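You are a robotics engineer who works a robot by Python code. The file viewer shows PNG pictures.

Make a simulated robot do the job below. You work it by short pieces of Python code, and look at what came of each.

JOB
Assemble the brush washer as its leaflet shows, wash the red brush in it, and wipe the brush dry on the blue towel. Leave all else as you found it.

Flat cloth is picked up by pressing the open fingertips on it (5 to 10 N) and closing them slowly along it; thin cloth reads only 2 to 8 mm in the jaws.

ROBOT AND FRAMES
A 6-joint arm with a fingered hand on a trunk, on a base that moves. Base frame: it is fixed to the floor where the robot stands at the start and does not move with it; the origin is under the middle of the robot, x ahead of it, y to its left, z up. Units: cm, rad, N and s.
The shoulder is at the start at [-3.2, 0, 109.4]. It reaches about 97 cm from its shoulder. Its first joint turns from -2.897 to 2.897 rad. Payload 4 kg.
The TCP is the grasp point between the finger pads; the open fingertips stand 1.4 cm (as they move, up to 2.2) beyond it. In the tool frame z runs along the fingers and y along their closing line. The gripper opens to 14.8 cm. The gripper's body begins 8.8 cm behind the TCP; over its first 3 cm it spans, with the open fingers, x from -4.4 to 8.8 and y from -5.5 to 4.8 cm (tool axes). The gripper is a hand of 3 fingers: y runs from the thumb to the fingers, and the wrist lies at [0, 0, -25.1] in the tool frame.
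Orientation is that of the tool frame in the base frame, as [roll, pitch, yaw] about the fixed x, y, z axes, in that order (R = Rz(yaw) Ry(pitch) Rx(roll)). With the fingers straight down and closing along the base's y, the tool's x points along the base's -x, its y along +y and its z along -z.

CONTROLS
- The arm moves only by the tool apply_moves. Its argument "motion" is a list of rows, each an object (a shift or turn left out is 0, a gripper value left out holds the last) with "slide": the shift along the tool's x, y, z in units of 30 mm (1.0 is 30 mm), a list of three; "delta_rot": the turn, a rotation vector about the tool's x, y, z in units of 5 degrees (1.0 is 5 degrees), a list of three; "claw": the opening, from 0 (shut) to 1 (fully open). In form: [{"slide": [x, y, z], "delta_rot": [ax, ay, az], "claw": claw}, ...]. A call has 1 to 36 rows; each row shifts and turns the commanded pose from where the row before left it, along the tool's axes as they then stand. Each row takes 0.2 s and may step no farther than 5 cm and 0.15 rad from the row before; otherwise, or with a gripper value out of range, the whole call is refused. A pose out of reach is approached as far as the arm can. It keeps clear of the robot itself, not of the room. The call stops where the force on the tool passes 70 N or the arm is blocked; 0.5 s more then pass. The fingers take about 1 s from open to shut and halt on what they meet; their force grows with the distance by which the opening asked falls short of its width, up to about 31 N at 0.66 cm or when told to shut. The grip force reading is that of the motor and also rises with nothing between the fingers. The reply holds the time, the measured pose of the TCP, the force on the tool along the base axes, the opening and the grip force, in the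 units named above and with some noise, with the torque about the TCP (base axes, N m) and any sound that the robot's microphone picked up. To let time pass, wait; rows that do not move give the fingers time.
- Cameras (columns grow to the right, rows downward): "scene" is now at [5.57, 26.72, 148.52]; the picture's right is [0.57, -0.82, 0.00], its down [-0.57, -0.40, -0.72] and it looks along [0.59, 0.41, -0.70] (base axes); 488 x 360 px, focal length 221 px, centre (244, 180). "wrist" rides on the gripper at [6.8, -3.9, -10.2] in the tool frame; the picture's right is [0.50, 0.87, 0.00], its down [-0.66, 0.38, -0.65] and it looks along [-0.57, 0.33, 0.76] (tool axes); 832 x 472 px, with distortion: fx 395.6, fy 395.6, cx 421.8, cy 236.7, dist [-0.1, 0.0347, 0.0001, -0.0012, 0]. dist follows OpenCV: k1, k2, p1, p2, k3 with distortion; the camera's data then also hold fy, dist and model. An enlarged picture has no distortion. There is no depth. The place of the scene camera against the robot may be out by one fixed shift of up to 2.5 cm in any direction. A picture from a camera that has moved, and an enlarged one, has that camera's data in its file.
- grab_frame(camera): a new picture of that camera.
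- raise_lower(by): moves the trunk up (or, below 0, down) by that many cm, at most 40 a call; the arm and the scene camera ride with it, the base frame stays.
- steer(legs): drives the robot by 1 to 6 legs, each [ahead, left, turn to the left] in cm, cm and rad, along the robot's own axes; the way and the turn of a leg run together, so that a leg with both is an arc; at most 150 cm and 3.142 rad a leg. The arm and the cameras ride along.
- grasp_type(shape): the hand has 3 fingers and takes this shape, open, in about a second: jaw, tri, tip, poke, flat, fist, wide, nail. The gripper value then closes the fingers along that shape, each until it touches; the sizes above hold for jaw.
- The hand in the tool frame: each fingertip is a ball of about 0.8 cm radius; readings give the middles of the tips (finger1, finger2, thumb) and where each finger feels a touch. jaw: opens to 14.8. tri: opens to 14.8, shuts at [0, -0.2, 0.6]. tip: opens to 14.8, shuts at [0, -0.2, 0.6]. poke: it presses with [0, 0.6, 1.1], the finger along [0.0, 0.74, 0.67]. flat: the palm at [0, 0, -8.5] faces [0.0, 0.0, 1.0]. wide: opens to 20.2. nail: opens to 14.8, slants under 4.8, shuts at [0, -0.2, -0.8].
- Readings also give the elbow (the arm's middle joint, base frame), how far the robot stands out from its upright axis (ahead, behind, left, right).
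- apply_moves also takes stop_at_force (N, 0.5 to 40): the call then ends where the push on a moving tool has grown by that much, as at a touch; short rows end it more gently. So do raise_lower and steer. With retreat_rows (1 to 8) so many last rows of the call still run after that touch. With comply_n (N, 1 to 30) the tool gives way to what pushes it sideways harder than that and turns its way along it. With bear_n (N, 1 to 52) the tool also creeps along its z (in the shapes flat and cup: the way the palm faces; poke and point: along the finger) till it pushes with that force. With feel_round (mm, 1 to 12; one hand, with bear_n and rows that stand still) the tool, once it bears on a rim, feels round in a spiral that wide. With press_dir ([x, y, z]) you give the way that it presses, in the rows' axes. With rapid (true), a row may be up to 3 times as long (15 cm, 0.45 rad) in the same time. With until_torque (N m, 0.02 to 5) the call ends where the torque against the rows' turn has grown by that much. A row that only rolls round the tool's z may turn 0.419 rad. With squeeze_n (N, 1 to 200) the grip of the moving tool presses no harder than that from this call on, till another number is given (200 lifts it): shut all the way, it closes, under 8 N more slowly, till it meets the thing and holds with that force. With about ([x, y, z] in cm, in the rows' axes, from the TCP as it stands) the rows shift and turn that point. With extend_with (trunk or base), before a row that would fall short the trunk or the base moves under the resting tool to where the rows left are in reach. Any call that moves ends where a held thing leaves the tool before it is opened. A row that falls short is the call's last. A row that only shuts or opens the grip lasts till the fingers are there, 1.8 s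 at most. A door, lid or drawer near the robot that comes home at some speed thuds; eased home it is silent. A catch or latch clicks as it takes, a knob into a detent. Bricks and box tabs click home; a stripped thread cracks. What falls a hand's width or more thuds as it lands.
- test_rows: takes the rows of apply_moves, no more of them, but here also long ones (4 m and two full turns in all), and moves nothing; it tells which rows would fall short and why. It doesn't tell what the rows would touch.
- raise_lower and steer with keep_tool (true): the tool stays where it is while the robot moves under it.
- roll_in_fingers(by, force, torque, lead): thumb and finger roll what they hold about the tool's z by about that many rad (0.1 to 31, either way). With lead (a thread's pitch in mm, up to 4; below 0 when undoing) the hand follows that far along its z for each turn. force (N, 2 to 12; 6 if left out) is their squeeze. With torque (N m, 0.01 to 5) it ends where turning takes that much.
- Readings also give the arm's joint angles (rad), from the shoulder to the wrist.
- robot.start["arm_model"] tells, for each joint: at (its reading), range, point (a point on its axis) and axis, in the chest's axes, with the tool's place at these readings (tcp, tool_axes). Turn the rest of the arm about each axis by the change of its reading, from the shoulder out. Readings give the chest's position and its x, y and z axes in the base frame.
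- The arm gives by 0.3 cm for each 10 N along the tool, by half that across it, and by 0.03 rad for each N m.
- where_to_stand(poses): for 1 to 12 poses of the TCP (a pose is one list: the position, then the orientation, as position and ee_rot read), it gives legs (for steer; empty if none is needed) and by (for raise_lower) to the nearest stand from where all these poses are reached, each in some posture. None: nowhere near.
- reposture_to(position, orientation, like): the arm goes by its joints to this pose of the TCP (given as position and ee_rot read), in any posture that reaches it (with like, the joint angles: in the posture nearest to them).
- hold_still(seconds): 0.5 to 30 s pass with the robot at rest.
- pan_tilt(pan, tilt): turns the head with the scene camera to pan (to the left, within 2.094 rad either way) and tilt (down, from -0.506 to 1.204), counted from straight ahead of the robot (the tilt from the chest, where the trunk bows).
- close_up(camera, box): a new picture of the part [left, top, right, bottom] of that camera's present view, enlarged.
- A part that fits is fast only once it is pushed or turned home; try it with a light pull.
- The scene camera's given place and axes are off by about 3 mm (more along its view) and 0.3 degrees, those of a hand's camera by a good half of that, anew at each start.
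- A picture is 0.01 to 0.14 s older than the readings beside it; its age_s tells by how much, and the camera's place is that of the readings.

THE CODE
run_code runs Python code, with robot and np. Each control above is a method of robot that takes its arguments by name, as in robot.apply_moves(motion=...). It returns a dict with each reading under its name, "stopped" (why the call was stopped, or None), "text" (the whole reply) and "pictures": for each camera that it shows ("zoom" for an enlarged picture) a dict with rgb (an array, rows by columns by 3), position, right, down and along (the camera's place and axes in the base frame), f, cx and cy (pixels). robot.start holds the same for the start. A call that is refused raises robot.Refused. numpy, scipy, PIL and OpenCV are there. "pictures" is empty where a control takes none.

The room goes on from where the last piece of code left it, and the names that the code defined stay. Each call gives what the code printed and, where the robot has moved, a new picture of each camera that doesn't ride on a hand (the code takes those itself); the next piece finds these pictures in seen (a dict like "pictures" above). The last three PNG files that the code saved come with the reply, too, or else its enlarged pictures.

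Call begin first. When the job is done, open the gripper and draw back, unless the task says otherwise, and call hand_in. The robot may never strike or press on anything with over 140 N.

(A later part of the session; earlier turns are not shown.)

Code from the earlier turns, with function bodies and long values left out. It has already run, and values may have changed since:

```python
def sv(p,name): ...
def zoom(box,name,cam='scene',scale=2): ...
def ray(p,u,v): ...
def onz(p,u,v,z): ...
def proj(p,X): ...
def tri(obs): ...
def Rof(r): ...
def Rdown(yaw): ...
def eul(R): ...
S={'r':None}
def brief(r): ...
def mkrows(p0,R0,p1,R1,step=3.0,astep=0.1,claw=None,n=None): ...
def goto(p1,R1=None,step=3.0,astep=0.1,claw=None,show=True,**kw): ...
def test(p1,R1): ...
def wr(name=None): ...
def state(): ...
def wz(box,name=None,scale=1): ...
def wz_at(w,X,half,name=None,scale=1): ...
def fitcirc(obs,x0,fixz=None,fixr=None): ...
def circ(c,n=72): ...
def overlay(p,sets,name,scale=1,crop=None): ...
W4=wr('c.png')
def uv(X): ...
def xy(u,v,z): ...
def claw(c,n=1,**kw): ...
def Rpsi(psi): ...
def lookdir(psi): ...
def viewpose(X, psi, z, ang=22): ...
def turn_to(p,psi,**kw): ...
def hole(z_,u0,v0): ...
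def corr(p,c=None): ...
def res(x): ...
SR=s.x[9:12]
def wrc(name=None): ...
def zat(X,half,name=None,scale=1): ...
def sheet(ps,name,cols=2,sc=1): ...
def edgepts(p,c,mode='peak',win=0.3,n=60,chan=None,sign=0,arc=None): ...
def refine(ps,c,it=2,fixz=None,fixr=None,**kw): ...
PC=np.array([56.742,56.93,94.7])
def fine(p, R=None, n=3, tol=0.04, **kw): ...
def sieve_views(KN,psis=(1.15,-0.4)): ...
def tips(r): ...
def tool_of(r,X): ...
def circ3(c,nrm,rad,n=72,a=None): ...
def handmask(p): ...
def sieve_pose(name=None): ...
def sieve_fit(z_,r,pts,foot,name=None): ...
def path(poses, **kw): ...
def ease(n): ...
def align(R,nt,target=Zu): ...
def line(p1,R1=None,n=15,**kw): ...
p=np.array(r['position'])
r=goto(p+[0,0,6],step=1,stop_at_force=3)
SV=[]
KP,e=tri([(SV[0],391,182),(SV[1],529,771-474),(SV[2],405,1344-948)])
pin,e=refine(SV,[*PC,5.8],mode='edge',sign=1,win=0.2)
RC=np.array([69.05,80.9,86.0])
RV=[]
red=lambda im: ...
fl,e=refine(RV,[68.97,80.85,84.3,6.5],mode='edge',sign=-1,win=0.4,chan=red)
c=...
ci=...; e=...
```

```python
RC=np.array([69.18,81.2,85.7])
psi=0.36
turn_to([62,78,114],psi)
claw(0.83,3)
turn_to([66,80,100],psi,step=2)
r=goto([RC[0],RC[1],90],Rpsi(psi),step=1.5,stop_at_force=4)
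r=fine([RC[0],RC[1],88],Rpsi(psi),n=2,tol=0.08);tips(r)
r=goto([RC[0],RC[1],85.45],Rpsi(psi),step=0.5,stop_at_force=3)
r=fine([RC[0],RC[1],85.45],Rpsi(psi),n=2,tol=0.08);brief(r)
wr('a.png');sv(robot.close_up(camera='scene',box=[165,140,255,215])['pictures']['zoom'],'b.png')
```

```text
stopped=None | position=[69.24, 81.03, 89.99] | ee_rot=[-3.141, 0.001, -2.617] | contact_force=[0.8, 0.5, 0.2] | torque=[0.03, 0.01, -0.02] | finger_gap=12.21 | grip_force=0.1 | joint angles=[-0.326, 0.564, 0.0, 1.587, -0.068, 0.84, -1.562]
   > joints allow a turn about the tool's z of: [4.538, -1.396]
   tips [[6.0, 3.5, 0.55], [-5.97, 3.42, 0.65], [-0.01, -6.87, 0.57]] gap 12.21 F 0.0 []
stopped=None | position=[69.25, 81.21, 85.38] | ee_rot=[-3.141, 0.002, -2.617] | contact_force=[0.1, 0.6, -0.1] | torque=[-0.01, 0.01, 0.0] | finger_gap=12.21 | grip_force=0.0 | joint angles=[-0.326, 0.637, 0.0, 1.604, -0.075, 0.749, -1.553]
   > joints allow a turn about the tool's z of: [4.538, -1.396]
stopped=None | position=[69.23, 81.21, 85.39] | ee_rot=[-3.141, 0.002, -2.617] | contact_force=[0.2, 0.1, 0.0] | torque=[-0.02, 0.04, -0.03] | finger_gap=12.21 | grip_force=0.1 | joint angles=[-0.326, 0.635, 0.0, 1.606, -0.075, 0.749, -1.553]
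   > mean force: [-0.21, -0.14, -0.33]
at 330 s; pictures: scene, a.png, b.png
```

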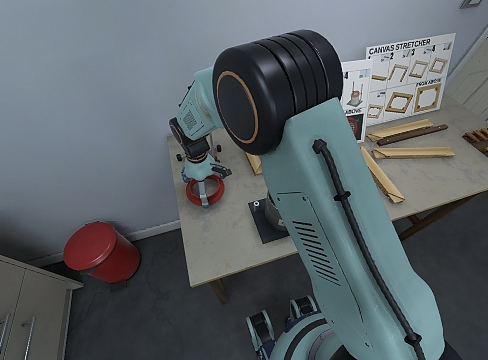

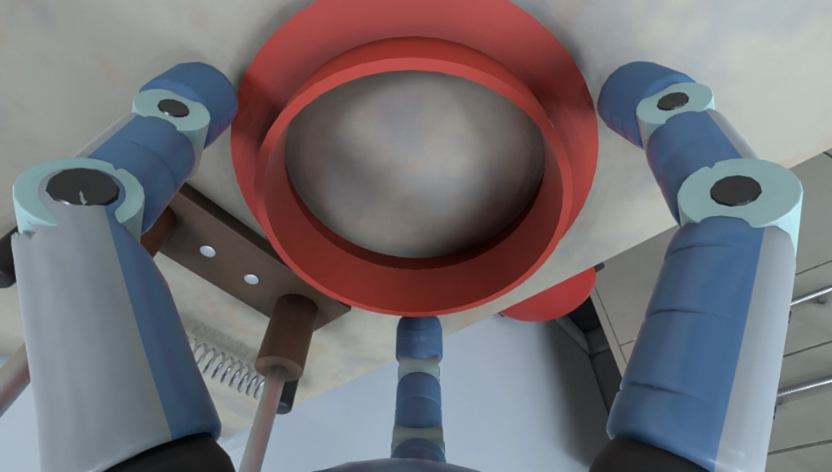

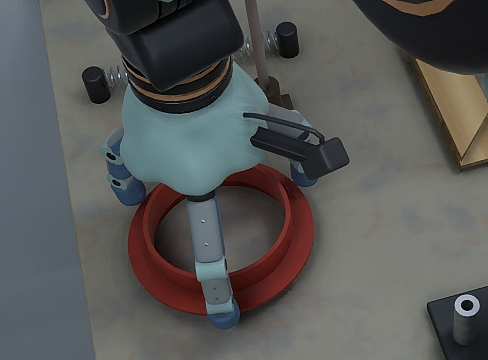

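```python
r=robot.apply_moves(motion=[{'claw':0.0}]*3,squeeze_n=6);tips(r)
r=robot.apply_moves(motion=[{'claw':0.0}]*3,squeeze_n=10);tips(r)
r=state();brief(r);G0=r;Zr0=corr(wz([180,0,660,330]))
p=np.array(r['position']);r=line(p+[0,0,2],n=8);r=state();brief(r);tips(r)
Zr1=corr(wz([180,0,660,330]));sheet([Zr0,Zr1],'a.png',1)
```

```text
tips [[4.86, 2.76, 0.59], [-4.6, 2.55, 0.56], [0.0, -6.15, 0.63]] gap 9.75 F 6.0 ['touch: [[4.38, 2.45, 0.57], [-4.06, 2.29, 0.58], [-0.05, -5.6, 0.46]]']
   tips [[4.86, 2.76, 0.59], [-4.6, 2.55, 0.56], [0.02, -6.05, 0.6]] gap 9.61 F 10.0 ['touch: [[4.42, 2.51, 0.61], [-4.15, 2.4, 0.68], [0.07, -5.64, 0.48]]']
stopped=None | position=[69.23, 81.21, 85.39] | ee_rot=[-3.141, 0.002, -2.617] | contact_force=[-0.2, -0.1, -0.1] | torque=[-0.01, -0.02, 0.0] | finger_gap=9.61 | grip_force=9.8 | joint angles=[-0.326, 0.635, 0.0, 1.606, -0.073, 0.749, -1.555]
   > mean force: [0.06, 0.15, 0.0]
   > touch: [[4.42, 2.6, 0.61], [-4.07, 2.34, 0.66], [-0.07, -5.59, 0.46]]
stopped=None | position=[68.97, 81.17, 87.63] | ee_rot=[-3.141, 0.002, -2.617] | contact_force=[0.2, 0.3, -0.2] | torque=[-0.06, -0.02, -0.01] | finger_gap=9.58 | grip_force=10.0 | joint angles=[-0.328, 0.602, 0.0, 1.6, -0.072, 0.789, -1.555]
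   > mean force: [0.02, 0.08, -0.76]
   > touch: [[4.37, 2.55, 0.63], [-4.11, 2.38, 0.59], [-0.05, -5.59, 0.55]]
   tips [[4.86, 2.76, 0.59], [-4.6, 2.55, 0.56], [0.02, -6.05, 0.6]] gap 9.58 F 10.0 ['touch: [[4.37, 2.55, 0.63], [-4.11, 2.38, 0.59], [-0.05, -5.59, 0.55]]']
at 336 s; pictures: scene, a.png
```

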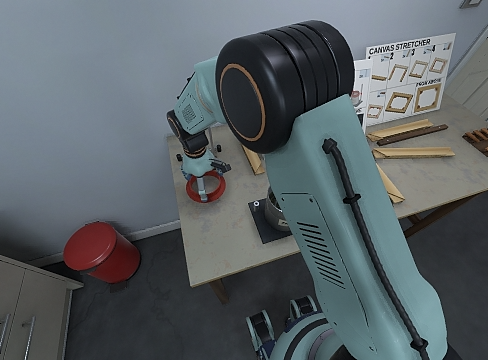

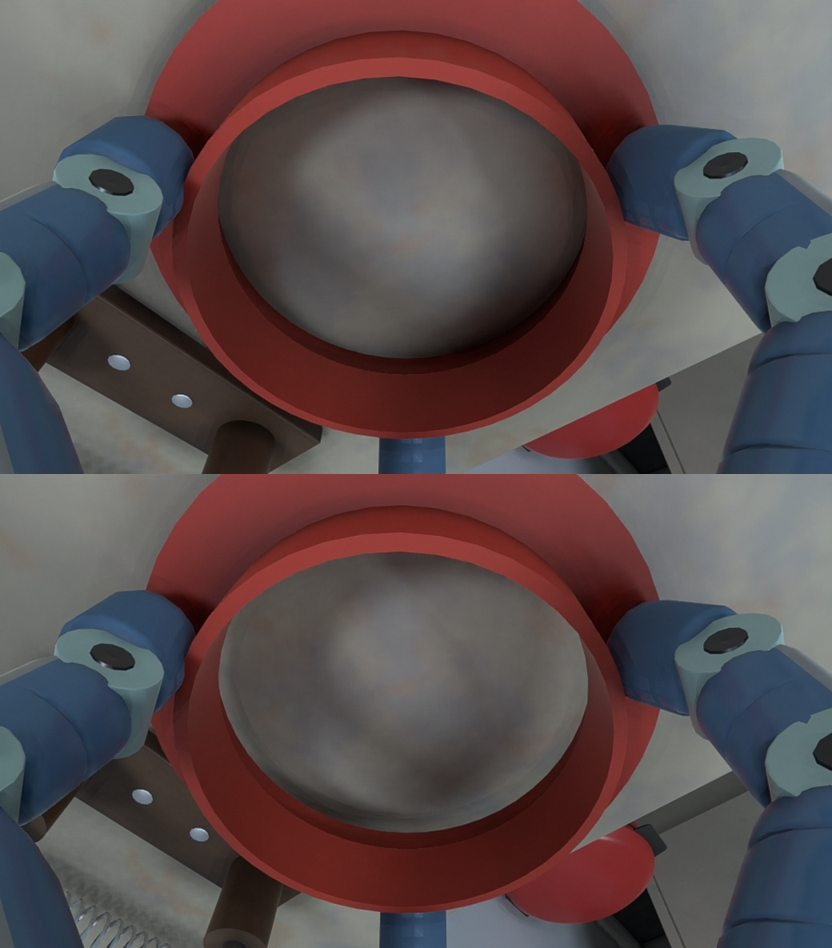

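```python
P=np.array(r['position']);R=Rof(r)
pts=[(400,551-474),(300,575-474),(240,630-474),(500,572-474),(565,625-474)]
outer=[(400,533-474),(170,730-474),(627,730-474),(400,912-474),(260,875-474),(540,878-474)]
c,e=fitcirc([(Zr1,outer)],[P[0],P[1],P[2]+0.3,5.08],fixr=5.08);print(c,e,R.T@(c[:3]-P))
c2,e=refine([Zr1],c,mode='edge',sign=-1,win=0.3,chan=red,fixr=5.08);print(c2,e,R.T@(c2[:3]-P))
overlay(Zr1,[circ(c),circ([*c[:3],4.7]),circ([c[0],c[1],c[2]-4.0,5.35])],'a.png')
rt=R.T@(c[:3]-P)
line([P[0]-2,P[1]-1,104.5],Rpsi(0.36),14)
tg=np.array([PC[0],PC[1],104.5])-Rpsi(0.36)@rt;tg[2]=104.2
line(tg,Rpsi(0.36),14);r=fine(tg,Rpsi(0.36),n=2,tol=0.08);brief(r)
z2=corr(wz([180,0,660,330]));cw=np.array(r['position'])+Rof(r)@rt
overlay(z2,[circ([*cw,5.08]),circ([*PC,5.8]),[KP]],'b.png')
```

```text
[69.088 80.71  87.75   5.08 ] 0.06136711931541561 [ 0.128 -0.458 -0.12 ]
[69.019 80.637 87.724  5.08 ] 0.0885932445106239 [ 0.225 -0.486 -0.094]
stopped=None | position=[56.67, 57.39, 104.22] | ee_rot=[3.14, 0.0, -2.616] | contact_force=[0.2, 0.0, -0.2] | torque=[-0.03, -0.01, -0.03] | finger_gap=9.62 | grip_force=9.7 | joint angles=[0.117, -0.082, 0.0, 2.122, 0.024, 0.948, -2.061]
   > mean force: [-0.16, -0.13, -0.74]
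   > touch: [[4.37, 2.63, 0.58], [-4.08, 2.56, 0.66], [-0.14, -5.47, 0.54]]
at 346 s; pictures: scene, a.png, b.png
```

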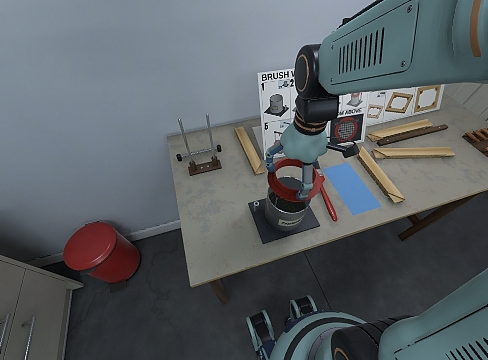

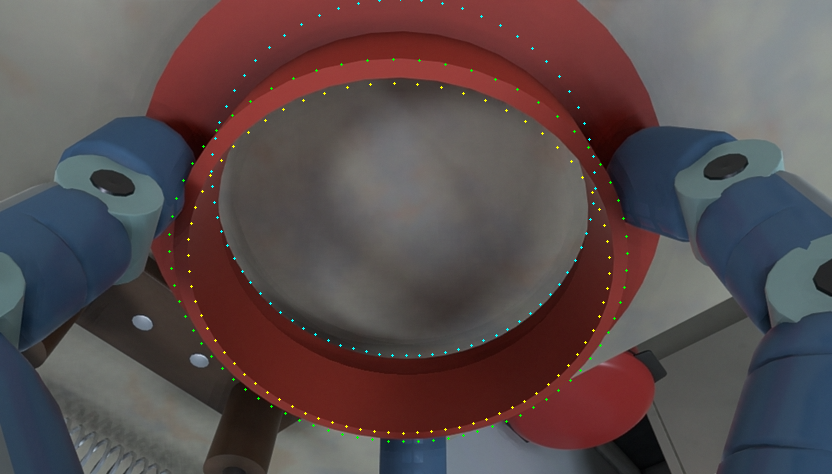

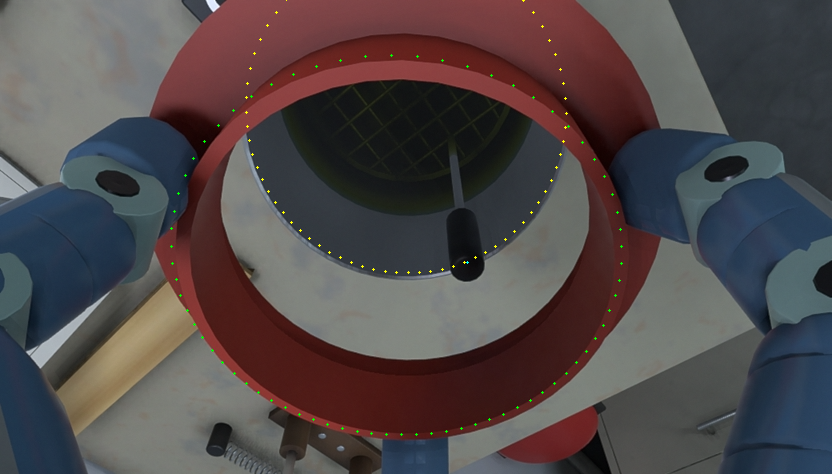

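```python
P=np.array(r['position']);R=Rof(r)
c2,e=refine([z2],[*cw,5.08],mode='edge',sign=-1,win=0.3,chan=red,fixr=5.08,fixz=cw[2]);print(c2,e,R.T@(c2[:3]-P))
c3,e=fitcirc([(z2,[(403,60),(176,256),(627,256),(403,439),(262,401),(542,404)])],[*cw,5.08],fixr=5.08);print(c3,e,R.T@(c3[:3]-P))
rt=R.T@(c3[:3]-P)
R0=Rpsi(0.36);tg=PC-R0@rt
r=goto([tg[0],tg[1],99.3],R0,step=0.7,stop_at_force=3)
r=fine([tg[0],tg[1],99.3],R0,n=2,tol=0.06);brief(r);print(tg)
wz([180,0,660,330],'a.png')
r=goto([tg[0],tg[1],96.2],R0,step=0.2,stop_at_force=3)
r=state();brief(r);wz([180,0,660,330],'b.png');sv(robot.close_up(camera='scene',box=[245,160,335,240])['pictures']['zoom'],'c.png')
```

```text
[ 56.762  57.16  104.34    5.08 ] 0.05223642224673446 [ 0.035 -0.245 -0.12 ]
[ 56.718  57.036 104.532   5.08 ] 0.05438281926473732 [ 0.136 -0.33  -0.313]
stopped=None | position=[56.61, 57.47, 99.34] | ee_rot=[3.14, 0.0, -2.616] | contact_force=[0.2, 0.4, 0.1] | torque=[0.03, -0.01, 0.01] | finger_gap=9.62 | grip_force=10.0 | joint angles=[0.115, -0.002, 0.0, 2.19, 0.028, 0.798, -2.063]
   > touch: [[4.4, 2.53, 0.57], [-4.09, 2.48, 0.61], [-0.1, -5.51, 0.48]]
   > joints allow a turn about the tool's z of: [5.061, -0.873]
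stopped=None | position=[56.74, 57.42, 99.3] | ee_rot=[3.14, 0.0, -2.616] | contact_force=[0.4, 0.3, -0.4] | torque=[0.0, 0.01, -0.02] | finger_gap=9.63 | grip_force=10.1 | joint angles=[0.117, -0.003, 0.0, 2.19, 0.028, 0.799, -2.066]
   > mean force: [-0.05, 0.09, -0.42]
   > touch: [[4.43, 2.69, 0.63], [-4.15, 2.46, 0.6], [-0.06, -5.38, 0.48]]
[56.694 57.283 94.387]
stopped=stopped in row 14: the force on the tool changed by as much as was asked; the commanded pose now lies on the row's line, as far along as the tool got | position=[56.79, 57.26, 97.03] | ee_rot=[-3.138, 0.006, -2.616] | contact_force=[0.2, 0.7, 1.0] | torque=[-0.04, 0.0, 0.02] | finger_gap=9.63 | grip_force=10.3 | joint angles=[0.119, 0.035, 0.0, 2.224, 0.026, 0.719, -2.068]
   > touch: [[4.39, 2.7, 0.56], [-4.21, 2.54, 0.64], [-0.06, -5.51, 0.49]]
   > joints allow a turn about the tool's z of: [5.061, -0.873]
   > stopped in row 14: the force on the tool changed by as much as was asked; the commanded pose now lies on the row's line, as far along as the tool got
stopped=None | position=[56.79, 57.26, 97.03] | ee_rot=[-3.138, 0.006, -2.616] | contact_force=[0.1, 1.1, 0.0] | torque=[-0.04, 0.07, -0.01] | finger_gap=9.63 | grip_force=10.4 | joint angles=[0.119, 0.035, 0.0, 2.224, 0.026, 0.719, -2.068]
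   > mean force: [0.21, 0.9, 0.7]
   > touch: [[4.25, 2.64, 0.62], [-4.29, 2.5, 0.62], [-0.13, -5.51, 0.45]]
at 355 s; pictures: scene, a.png, b.png, c.png
```

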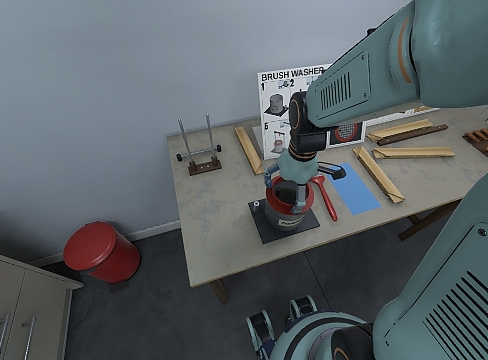

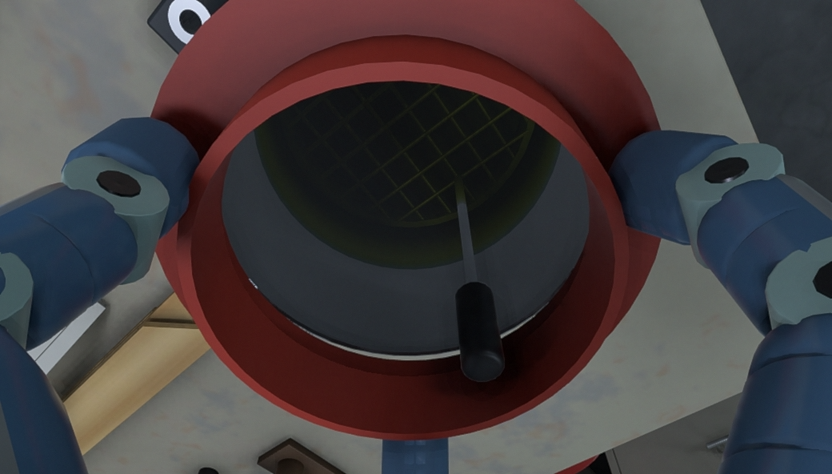

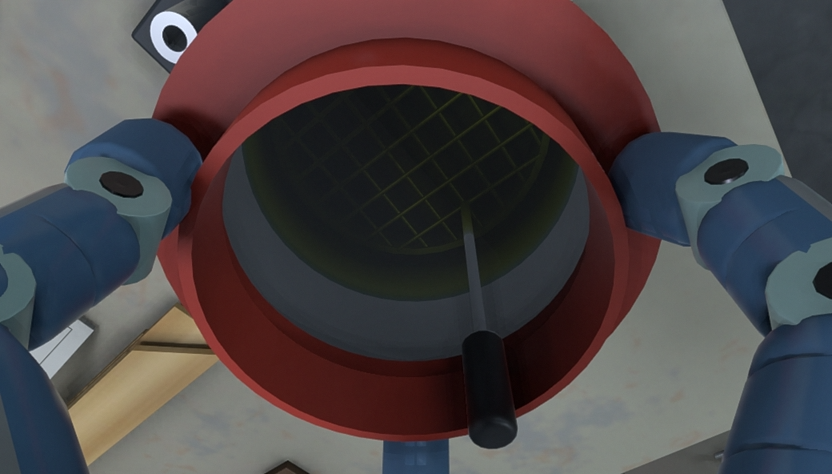

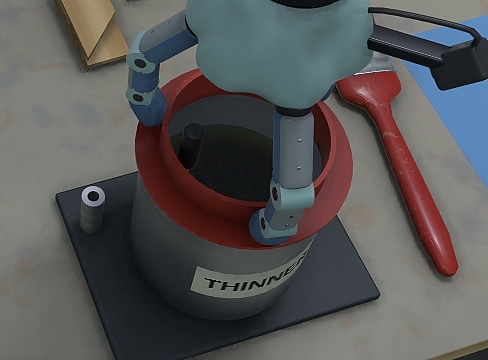

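```python
p=np.array(r['position'])
r=goto(p-[0,0,0.8],step=0.08,stop_at_force=7);r=state();brief(r)
r=robot.apply_moves(motion=[{'claw':c} for c in [0.68,0.72,0.76,0.8,0.84,0.84]]);brief(r)
p=np.array(r['position']);r=goto(p+[0,0,8],step=1.2,stop_at_force=3,show=False)
claw(1,2)
RV=[]
for psi in [1.0,-0.6,-2.2]:
    turn_to(viewpose(PC,psi,112,30),psi);state();RV.append(zat(PC,200))
fl,e=refine(RV,[PC[0],PC[1],94.9,6.6],mode='edge',sign=-1,win=0.4,chan=red);print('flange',fl,e)
sheet(RV,'a.png',1)
```

```text
stopped=stopped in row 6: the force on the tool changed by as much as was asked; the commanded pose now lies on the row's line, as far along as the tool got | position=[56.78, 57.28, 96.99] | ee_rot=[-3.138, 0.006, -2.616] | contact_force=[0.1, 0.6, 1.9] | torque=[-0.02, 0.05, 0.01] | finger_gap=9.59 | grip_force=10.0 | joint angles=[0.119, 0.037, 0.0, 2.224, 0.028, 0.719, -2.068]
   > touch: [[4.28, 2.67, 0.61], [-4.22, 2.5, 0.64], [-0.07, -5.59, 0.46]]
   > joints allow a turn about the tool's z of: [5.061, -0.873]
   > stopped in row 6: the force on the tool changed by as much as was asked; the commanded pose now lies on the row's line, as far along as the tool got
stopped=None | position=[56.78, 57.25, 97.01] | ee_rot=[-3.138, 0.008, -2.616] | contact_force=[0.1, 2.2, 1.5] | torque=[0.05, 0.03, -0.05] | finger_gap=9.58 | grip_force=9.7 | joint angles=[0.12, 0.035, 0.0, 2.225, 0.03, 0.719, -2.073]
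   > mean force: [0.31, 1.59, 1.55]
   > touch: [[4.25, 2.69, 0.65], [-4.19, 2.51, 0.6], [-0.11, -5.46, 0.51]]
stopped=None | position=[56.85, 57.15, 97.07] | ee_rot=[-3.138, 0.008, -2.616] | contact_force=[-0.6, 1.2, -0.1] | torque=[0.0, -0.03, 0.0] | finger_gap=12.36 | grip_force=0.0 | joint angles=[0.12, 0.035, 0.0, 2.225, 0.028, 0.717, -2.072]
   > mean force: [0.22, 0.42, 0.23]
   > joints allow a turn about the tool's z of: [5.061, -0.873]
flange [56.804 56.834 94.987  6.67 ] 0.09391102099597062
at 378 s; pictures: scene, a.png
```

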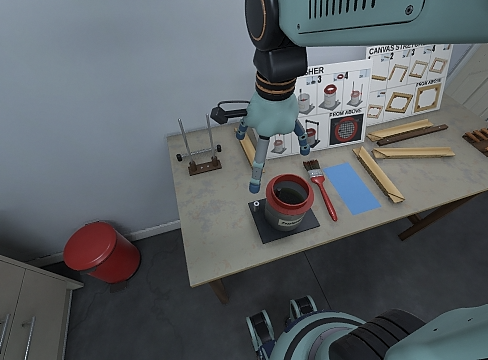

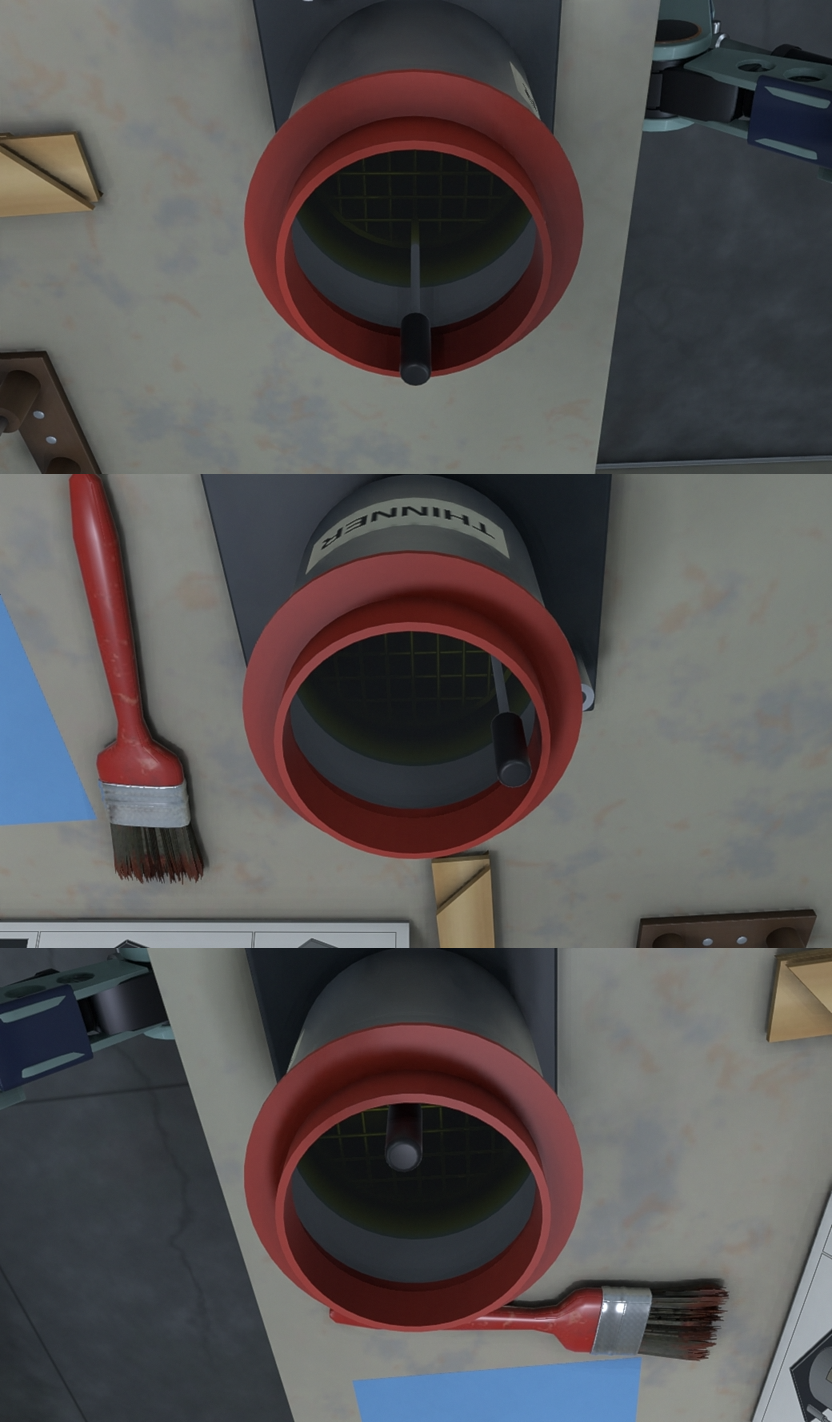

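```python
M=np.array([79.1,80.85,105.9]);RDV=[];RDW=[]
for psi,ang,z in [(-1.7,45,111),(-0.5,45,111),(0.75,45,111)]:
    p=viewpose(M,psi,z,ang);print(p)
    turn_to(p,psi);state();w_=wr();RDW.append(corr(w_));RDV.append(corr(wz([190,40,650,300])))
sheet(RDV,'a.png',1)
```

```text
[ 75.141  87.173 111.   ]
[ 71.772  79.451 111.   ]
[ 78.117  73.455 111.   ]
at 390 s; pictures: scene, a.png
```

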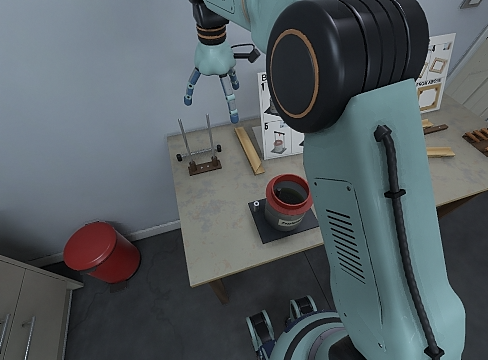

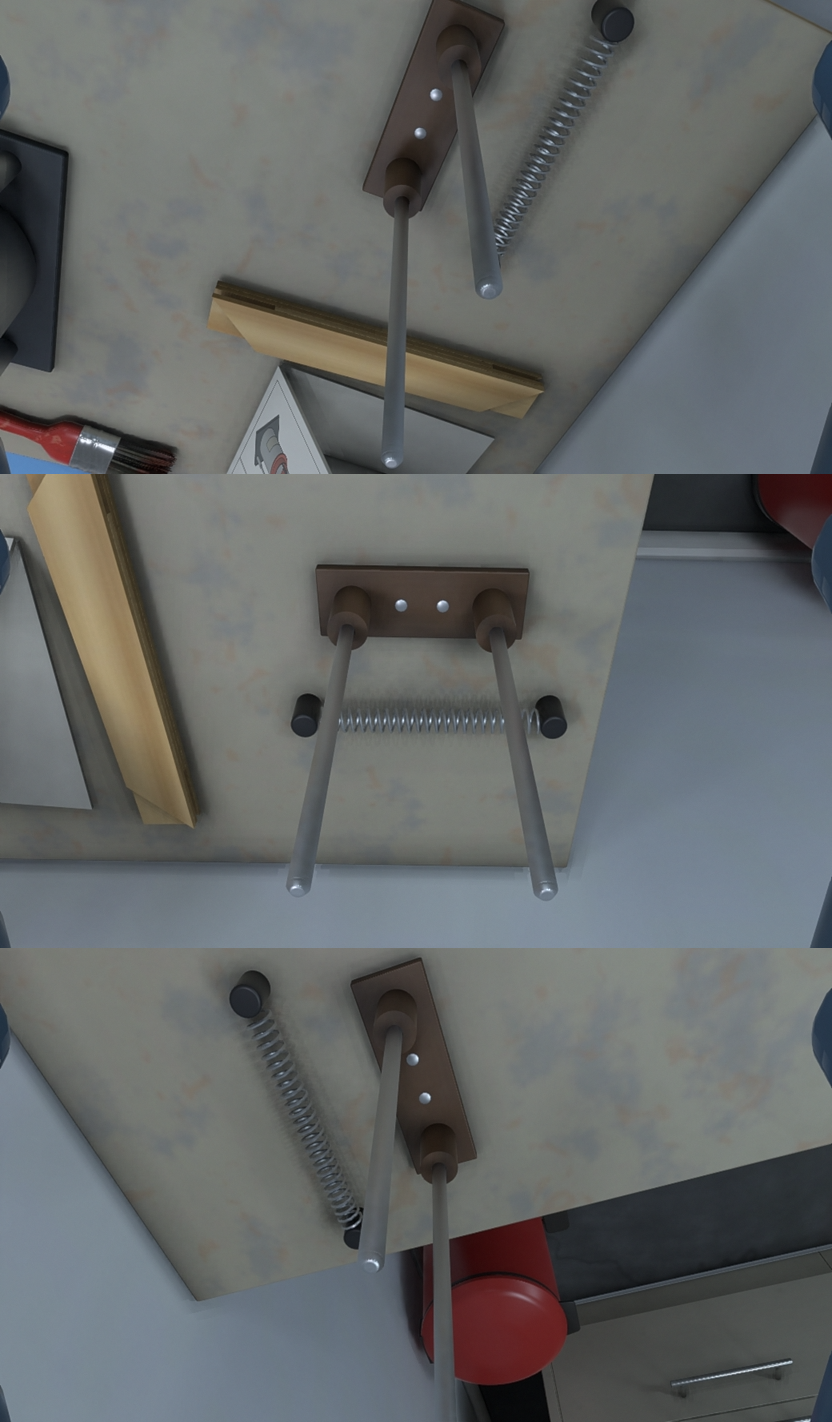

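```python
A,B,C=RDV
rodR,e=tri([(A,391.5,461),(B,297.5,889-474),(C,372,1265-948)]);print('rodR',rodR,e)
rodL,e=tri([(A,489,290),(B,546,892-474)]);print('rodL',rodL,e)
hR,e=tri([(A,402,202),(B,347,630-474),(C,395,1032-948)]);print('holdR',hR,e)
hL,e=tri([(A,459,66),(B,497,632-474),(C,439,1168-948)]);print('holdL',hL,e)
capR,e=tri([(B,304,725-474),(C,246,1001-948)]);print('capR',capR,e)
capL,e=tri([(B,553,726-474),(A,617,24)]);print('capL',capL,e,np.linalg.norm(capR-capL))
print('rod dia',24.5*((rodR-B['position'])@B['along'])/B['f'],'cap dia',28*((capR-B['position'])@B['along'])/B['f'])
print('holder plate',tri([(B,316,569-474),(C,422,960-948)]),tri([(B,401,605-474),(C,412,1059-948),(A,420,133)]))
z_=zat(rodR,45,'a.png');z_=zat(capR,60,'b.png')
```

```text
rodR [ 79.999  77.246 105.665] [0.073 0.086 0.031]
rodL [ 78.639  85.118 105.617] [0.085 0.085]
holdR [79.998 77.244 86.236] [0.117 0.13  0.041]
holdL [78.606 85.201 86.186] [0.097 0.138 0.067]
capR [87.57  75.344 84.275] [0.068 0.068]
capL [84.76  90.685 84.166] [0.085 0.085] 15.59658226076846
rod dia 0.7898693518888799 cap dia 1.7607463821020504
holder plate (array([78.351, 75.023, 82.52 ]), array([0.03, 0.03])) (array([79.532, 80.022, 82.704]), array([0.135, 0.064, 0.096]))
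at 390 s; pictures: a.png, b.png
```

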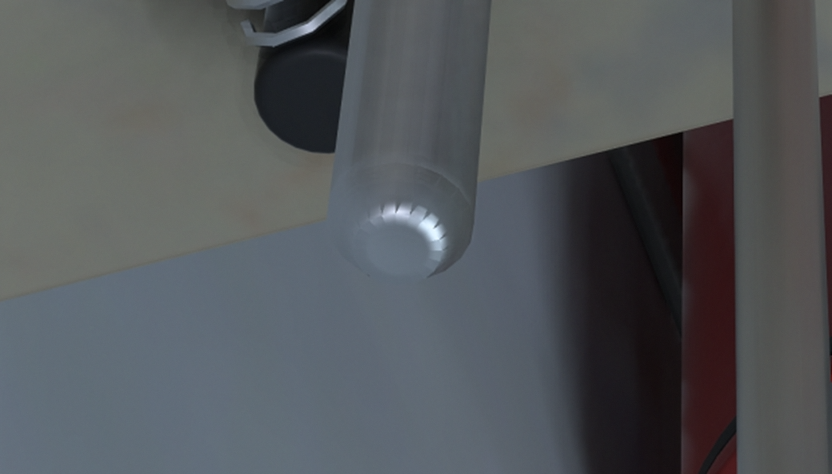

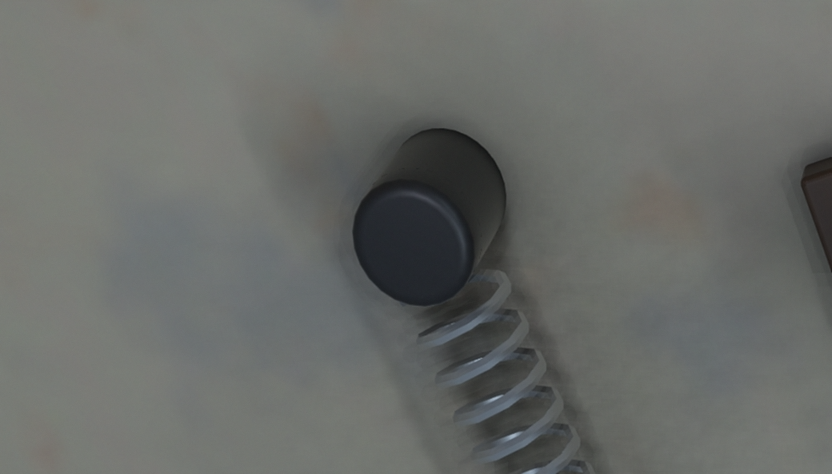

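```python
rodR=np.array([80.0,77.245,105.65]);rodL=np.array([78.62,85.16,105.65])
def grab_rod(rod,psi):
    claw(0.2,3)
    turn_to([rod[0],rod[1],109.5],psi)
    R0=Rpsi(psi);fine([rod[0],rod[1],108.5],R0,n=1)
    r=goto([rod[0],rod[1],101.5],R0,step=0.8,stop_at_force=3,show=False)
    if r['stopped']: brief(r);return r
    r=fine([rod[0],rod[1],101.5],R0,n=4,tol=0.06);brief(r);return r
r=grab_rod(rodR,0.0)
z_=corr(wz([300,0,540,380]));overlay(z_,[[rodR,hR]],'a.png')
print(z_['f'],z_['cx'],z_['cy'])
```

```text
stopped=None | position=[79.96, 77.18, 101.34] | ee_rot=[-3.135, -0.004, -2.973] | contact_force=[0.5, 0.5, -0.2] | torque=[0.02, 0.01, 0.01] | finger_gap=2.83 | grip_force=0.0 | joint angles=[-0.199, 0.658, 0.0, 1.04, -0.038, 1.295, -1.365]
   > mean force: [-0.25, -0.04, 0.1]
476.2 417.7 297.1
at 405 s; pictures: scene, a.png
```

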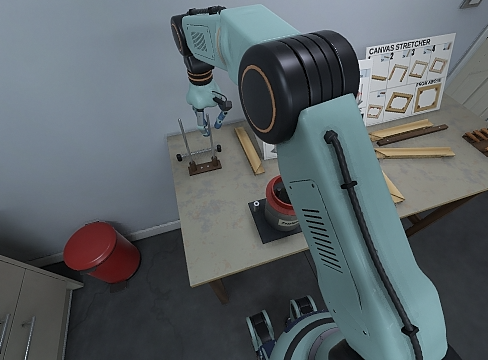

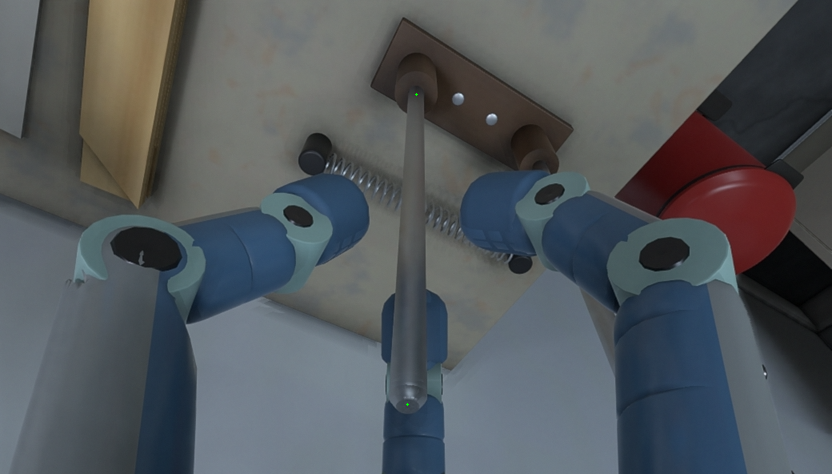

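```python
r=robot.apply_moves(motion=[{'claw':0.0}]*3,squeeze_n=5);tips(r)
r=robot.apply_moves(motion=[{'claw':0.0}]*3,squeeze_n=12);tips(r)
r=state();brief(r);G0=r
z0=corr(wz([300,0,540,380]))
p=np.array(r['position']);R0=Rof(r)
r=goto(p+[0,0,2],R0,step=0.25,stop_at_force=5);tips(r)
z1=corr(wz([300,0,540,380]));sheet([z0,z1],'a.png',1)
```

```text
tips [[0.91, 0.53, 0.63], [-0.95, 0.58, 0.76], [-0.05, -0.92, 0.54]] gap 0.21 F 4.2 ['touch: [[0.25, 0.2, 0.66], [-0.41, 0.19, 0.65], [-0.14, -0.33, 0.66]]']
   tips [[0.84, 0.5, 0.56], [-0.86, 0.59, 0.57], [-0.05, -0.92, 0.54]] gap 0.15 F 7.8 ['touch: [[0.35, 0.21, 0.61], [-0.44, 0.26, 0.59], [-0.05, -0.32, 0.66]]']
stopped=None | position=[79.96, 77.19, 101.31] | ee_rot=[-3.135, -0.004, -2.973] | contact_force=[0.1, 0.1, -0.1] | torque=[0.01, -0.03, -0.04] | finger_gap=0.15 | grip_force=8.3 | joint angles=[-0.199, 0.658, 0.0, 1.04, -0.038, 1.295, -1.365]
   > mean force: [0.26, -0.1, -0.04]
   > touch: [[0.21, 0.24, 0.6], [-0.36, 0.21, 0.56], [-0.16, -0.3, 0.57]]
stopped=None | position=[80.01, 77.15, 103.6] | ee_rot=[-3.135, -0.004, -2.973] | contact_force=[-0.2, -0.6, -1.0] | torque=[-0.01, -0.04, -0.02] | finger_gap=0.2 | grip_force=11.6 | joint angles=[-0.201, 0.648, 0.0, 0.998, -0.038, 1.347, -1.367]
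   > touch: [[0.37, 0.2, 0.66], [-0.55, 0.19, 0.54], [-0.12, -0.27, 0.55]]
   > joints allow a turn about the tool's z of: [4.363, -1.571]
   tips [[0.84, 0.5, 0.56], [-0.86, 0.55, 0.62], [0.02, -0.78, 0.62]] gap 0.2 F 11.6 ['touch: [[0.37, 0.2, 0.66], [-0.55, 0.19, 0.54], [-0.12, -0.27, 0.55]]']
at 411 s; pictures: scene, a.png
```

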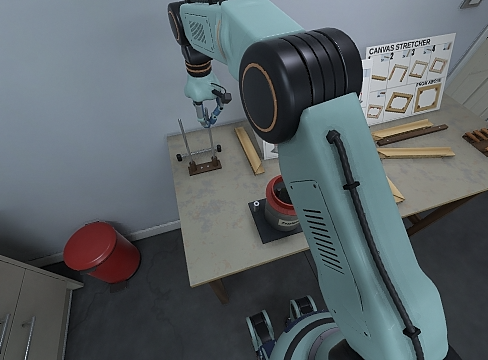

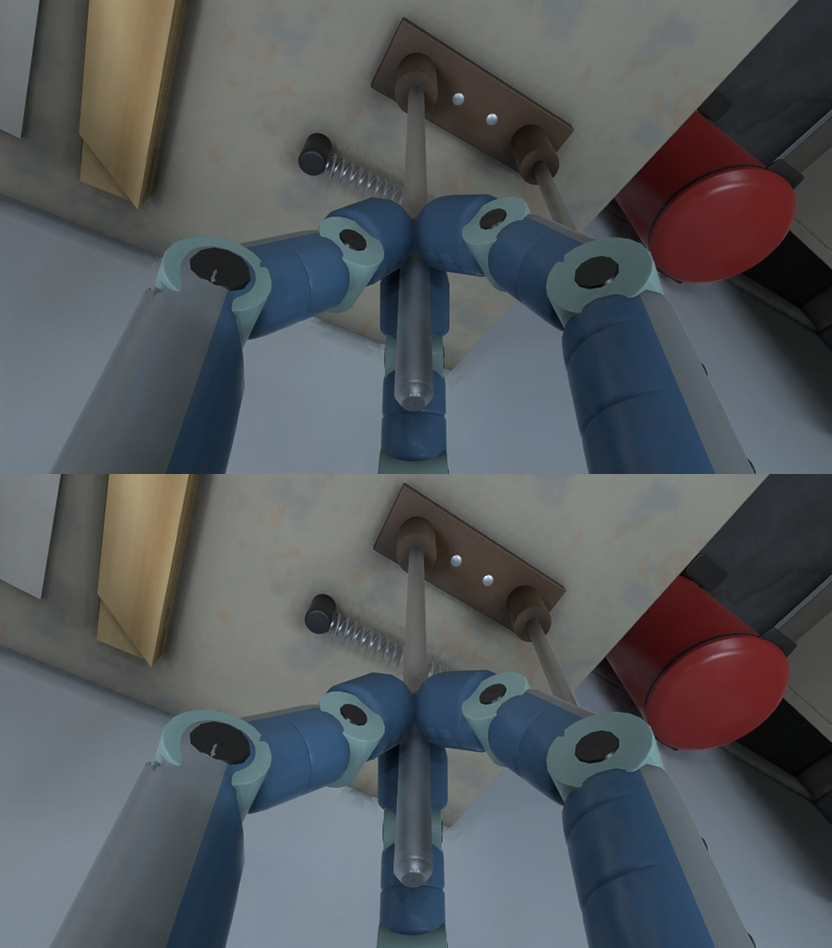

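```python
r=goto(p+[0,0,6.5],R0,step=0.4,stop_at_force=5);tips(r)
r=state();brief(r)
z1=corr(wz([370,0,470,100],'a.png'));z2=corr(wz([300,0,540,380],'b.png'))
zs=robot.close_up(camera='scene',box=[180,110,250,180])['pictures']['zoom'];sv(zs,'c.png')
```

```text
stopped=None | position=[79.79, 77.2, 107.48] | ee_rot=[-3.135, -0.004, -2.973] | contact_force=[0.4, 0.5, -1.2] | torque=[-0.02, -0.01, -0.03] | finger_gap=0.22 | grip_force=11.7 | joint angles=[-0.202, 0.628, 0.0, 0.915, -0.038, 1.45, -1.368]
   > touch: [[0.27, 0.21, 0.65], [-0.52, 0.18, 0.65], [-0.09, -0.3, 0.61]]
   > joints allow a turn about the tool's z of: [4.363, -1.571]
   tips [[0.8, 0.44, 0.57], [-0.86, 0.55, 0.62], [0.02, -0.78, 0.62]] gap 0.22 F 11.7 ['touch: [[0.27, 0.21, 0.65], [-0.52, 0.18, 0.65], [-0.09, -0.3, 0.61]]']
stopped=None | position=[79.79, 77.2, 107.46] | ee_rot=[-3.135, -0.005, -2.973] | contact_force=[-0.8, -0.8, 0.1] | torque=[-0.01, -0.02, 0.01] | finger_gap=0.16 | grip_force=11.7 | joint angles=[-0.202, 0.63, 0.0, 0.915, -0.038, 1.45, -1.368]
   > mean force: [-0.13, -0.05, -1.27]
   > touch: [[0.33, 0.33, 0.59], [-0.41, 0.16, 0.56], [-0.07, -0.4, 0.6]]
at 414 s; pictures: scene, a.png, b.png, c.png
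```

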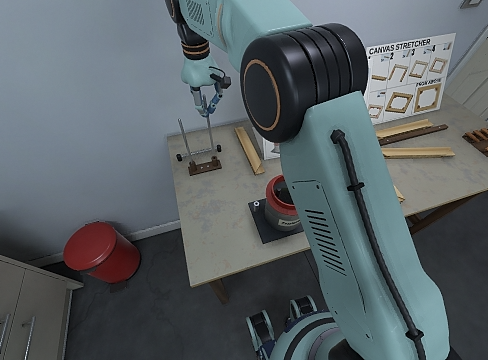

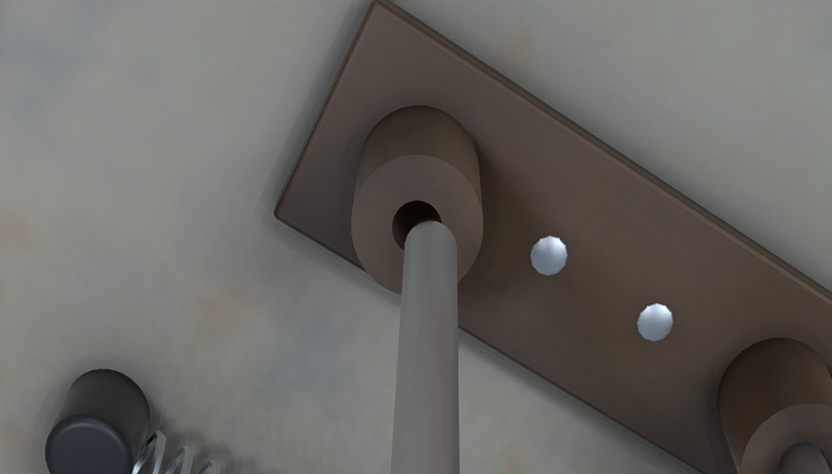

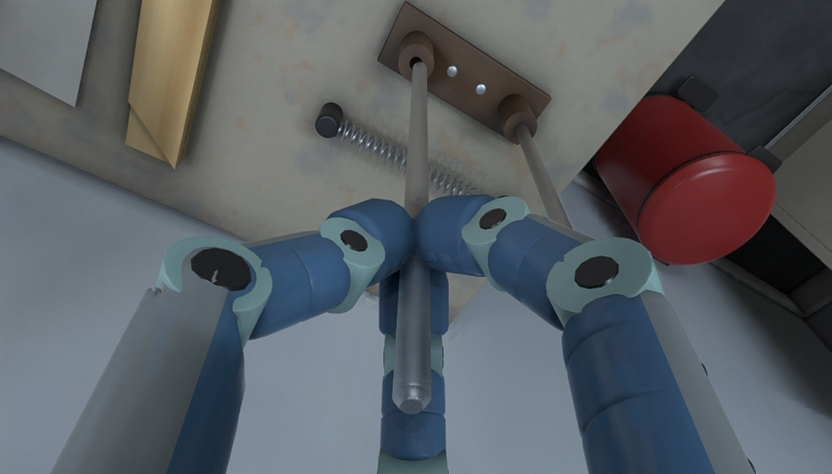

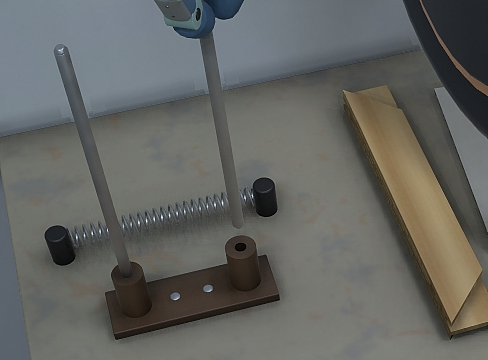

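```python
zsL=robot.close_up(camera='scene',box=[235,185,290,225])['pictures']['zoom'];sv(zsL,'a.png')
def shift_to(p,X,q):
    o,d=ray(p,*q);e=(X-o)-d*((X-o)@d);pp=dict(p);pp['position']=np.array(p['position'])+e;return pp,e
zs2,e=shift_to(zs,hR,(240,247));print(e)
print('check rodL top',proj(zs2,rodL),'capR',proj(zs2,capR),'capL',proj(zs2,capL))
tip,e=tri([(zs2,238.3,225),(z1,430.5,243)]);print(tip,e,tool_of(r,tip))
print(onz(z1,417,225,hR[2]),hR)
```

```text
[ 0.189 -1.183  0.099]
check rodL top [[60.053 48.292]] capR [[262.253 186.791]] capL [[ 56.294 235.638]]
[79.587 77.182 88.986] [0.099 0.099] [ 0.111  0.138 18.474]
[80.096 77.39  86.236] [79.998 77.244 86.236]
at 414 s; pictures: a.png
```

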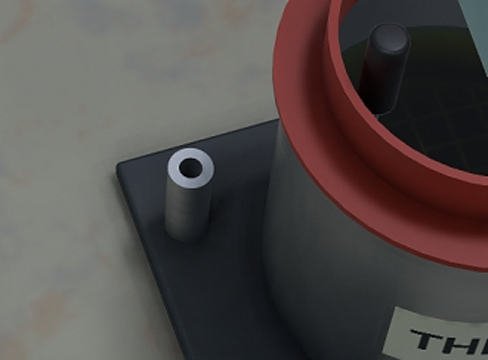

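```python
print(uv(onz(corr(W4),331,128,82)))
L=18.72;sh_t=np.array([0.11,0.14,18.3])
line([72,62,108],Rpsi(0.3),14)
line([66,47.5,108],Rpsi(0.7),14);S['psi']=0.7
R0=Rpsi(0.7);tg=np.array([SR[0],SR[1],SR[2]+1.2+0.42])-R0@sh_t
line(tg,R0,10);r=fine(tg,R0,n=2,tol=0.08);brief(r);tips(r)
def look_tip(X,name='a.png'):
    r=state();w_=wr();u,v=proj(corr(w_),X)[0];z_=corr(wz([int(u-69),max(0,int(v-32)),int(u+69),max(0,int(v-32))+78]))
    shw=np.array(r['position'])+Rof(r)@sh_t
    overlay(z_,[circ([*X,0.8],24),circ([*shw,0.39],16)],name);return r,z_
r,z_=look_tip(SR)
```

```text
[88.911 44.409 82.   ]
stopped=None | position=[62.21, 49.92, 106.64] | ee_rot=[-3.14, 0.004, -2.272] | contact_force=[0.3, 0.2, -1.1] | torque=[0.0, 0.01, 0.02] | finger_gap=0.22 | grip_force=11.8 | joint angles=[0.319, 0.033, 0.0, 1.904, 0.061, 1.052, -2.621]
   > mean force: [0.33, -0.2, -1.1]
   > touch: [[0.35, 0.33, 0.63], [-0.42, 0.27, 0.65], [-0.05, -0.33, 0.62]]
   tips [[0.78, 0.52, 0.66], [-0.86, 0.55, 0.62], [0.02, -0.78, 0.62]] gap 0.22 F 11.8 ['touch: [[0.35, 0.33, 0.63], [-0.42, 0.27, 0.65], [-0.05, -0.33, 0.62]]']
at 428 s; pictures: scene, a.png
```

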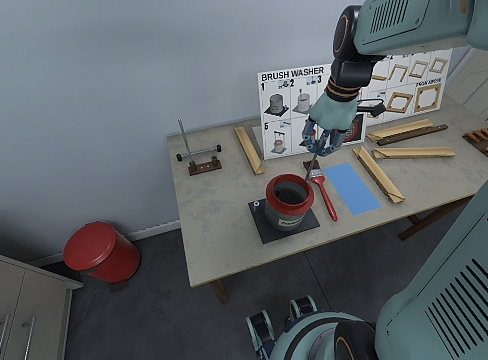

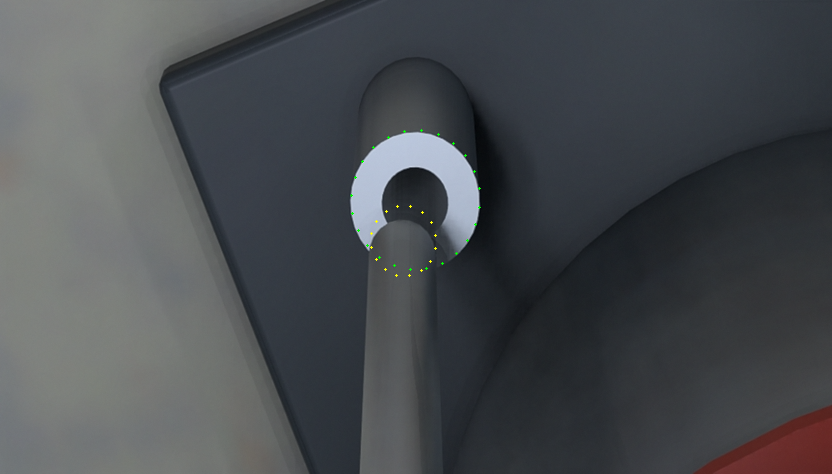

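```python
def upd(r,z_,q,qs,X):
    P=np.array(r['position']);R=Rof(r);o,d=ray(z_,*q);t=(18.3-(o-P)@R[:,2])/(d@R[:,2]);shw=o+t*d
    sw=onz(z_,*qs,X[2]);print('shoulder',shw,'socket',sw,'err',(sw-shw)[:2],'tool',R.T@(shw-P));return R.T@(shw-P),sw
def servo(X,h,n=5,tol=0.035,R=None):
    # bring the rod's shoulder point over X, tip h above it
    for i in range(n):
        r=state();P=np.array(r['position']);Rm=Rof(r);e=np.array([X[0],X[1],X[2]+h+0.42])-(P+Rm@sh_t)
        if np.linalg.norm(e[:2])<tol and abs(e[2])<0.12: break
        robot.apply_moves(motion=mkrows(P,Rm,P+e*(1 if i==0 else 0.8),Rm,step=0.4),stop_at_force=3)
    r=state();e=np.array([X[0],X[1],X[2]+h+0.42])-(np.array(r['position'])+Rof(r)@sh_t);print('servo',i,e);return r
sh_t,sw=upd(r,z_,(403,254),(415,201),SR)
r=servo(sw,0.35);brief(r)
r,z_=look_tip(SR)
```

```text
shoulder [62.132 50.119 88.34 ] socket [61.959 49.963 86.77 ] err [-0.173 -0.156] tool [-0.021  0.211 18.3  ]
servo 4 [0.097 0.124 0.02 ]
stopped=None | position=[61.94, 49.65, 105.82] | ee_rot=[-3.14, 0.004, -2.272] | contact_force=[0.2, 0.3, -0.7] | torque=[-0.01, 0.02, 0.0] | finger_gap=0.21 | grip_force=11.9 | joint angles=[0.326, 0.037, 0.0, 1.929, 0.065, 1.025, -2.63]
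   > mean force: [0.11, 0.14, -0.91]
   > touch: [[0.33, 0.24, 0.56], [-0.42, 0.23, 0.56], [-0.15, -0.25, 0.64]]
at 436 s; pictures: scene, a.png
```

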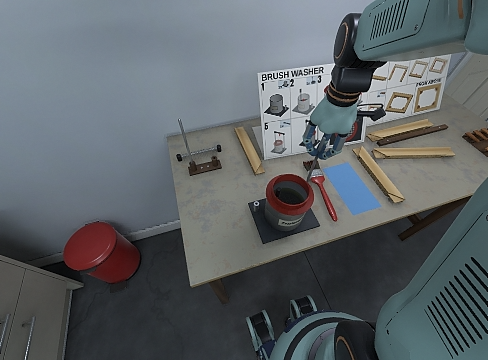

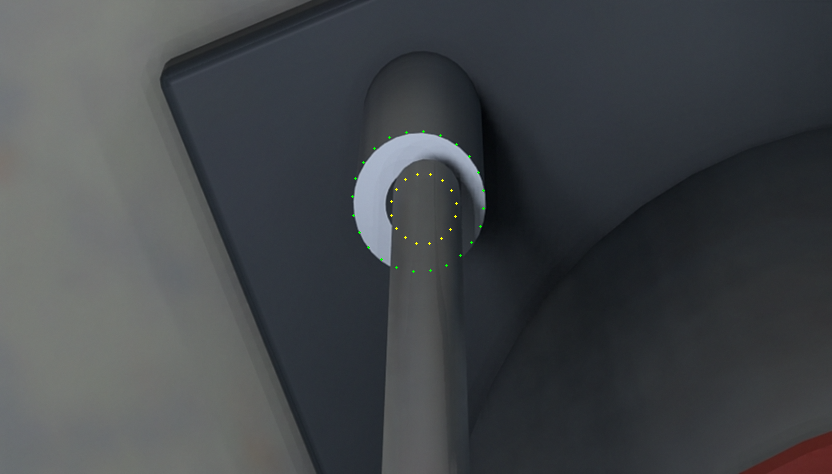

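```python
def nudge(e,**kw):
    R=Rof(S['r']);r=robot.apply_moves(motion=mkrows([0,0,0],R,e,R,step=kw.pop('step',0.15)),**kw);S['r']=r;return r
sh_t,sw=upd(r,z_,(427,194),(419.5,202),SR)
e=sw-(np.array(r['position'])+Rof(r)@sh_t);e[2]=0
nudge(e*0.8);r,z_=look_tip(SR);brief(r)
robot.hold_still(seconds=2);r2,z2=look_tip(SR,'b.png')
```

```text
shoulder [61.788 49.686 87.519] socket [61.935 49.96  86.77 ] err [0.146 0.274] tool [ 0.144  0.168 18.3  ]
stopped=None | position=[62.2, 50.04, 105.66] | ee_rot=[-3.14, 0.004, -2.272] | contact_force=[0.2, -0.6, -0.6] | torque=[0.02, -0.05, -0.03] | finger_gap=0.23 | grip_force=12.1 | joint angles=[0.319, 0.04, 0.0, 1.925, 0.063, 1.025, -2.623]
   > mean force: [-0.19, 0.39, -0.6]
   > touch: [[0.27, 0.27, 0.64], [-0.37, 0.28, 0.53], [-0.01, -0.29, 0.51]]
at 440 s; pictures: scene, a.png, b.png
```

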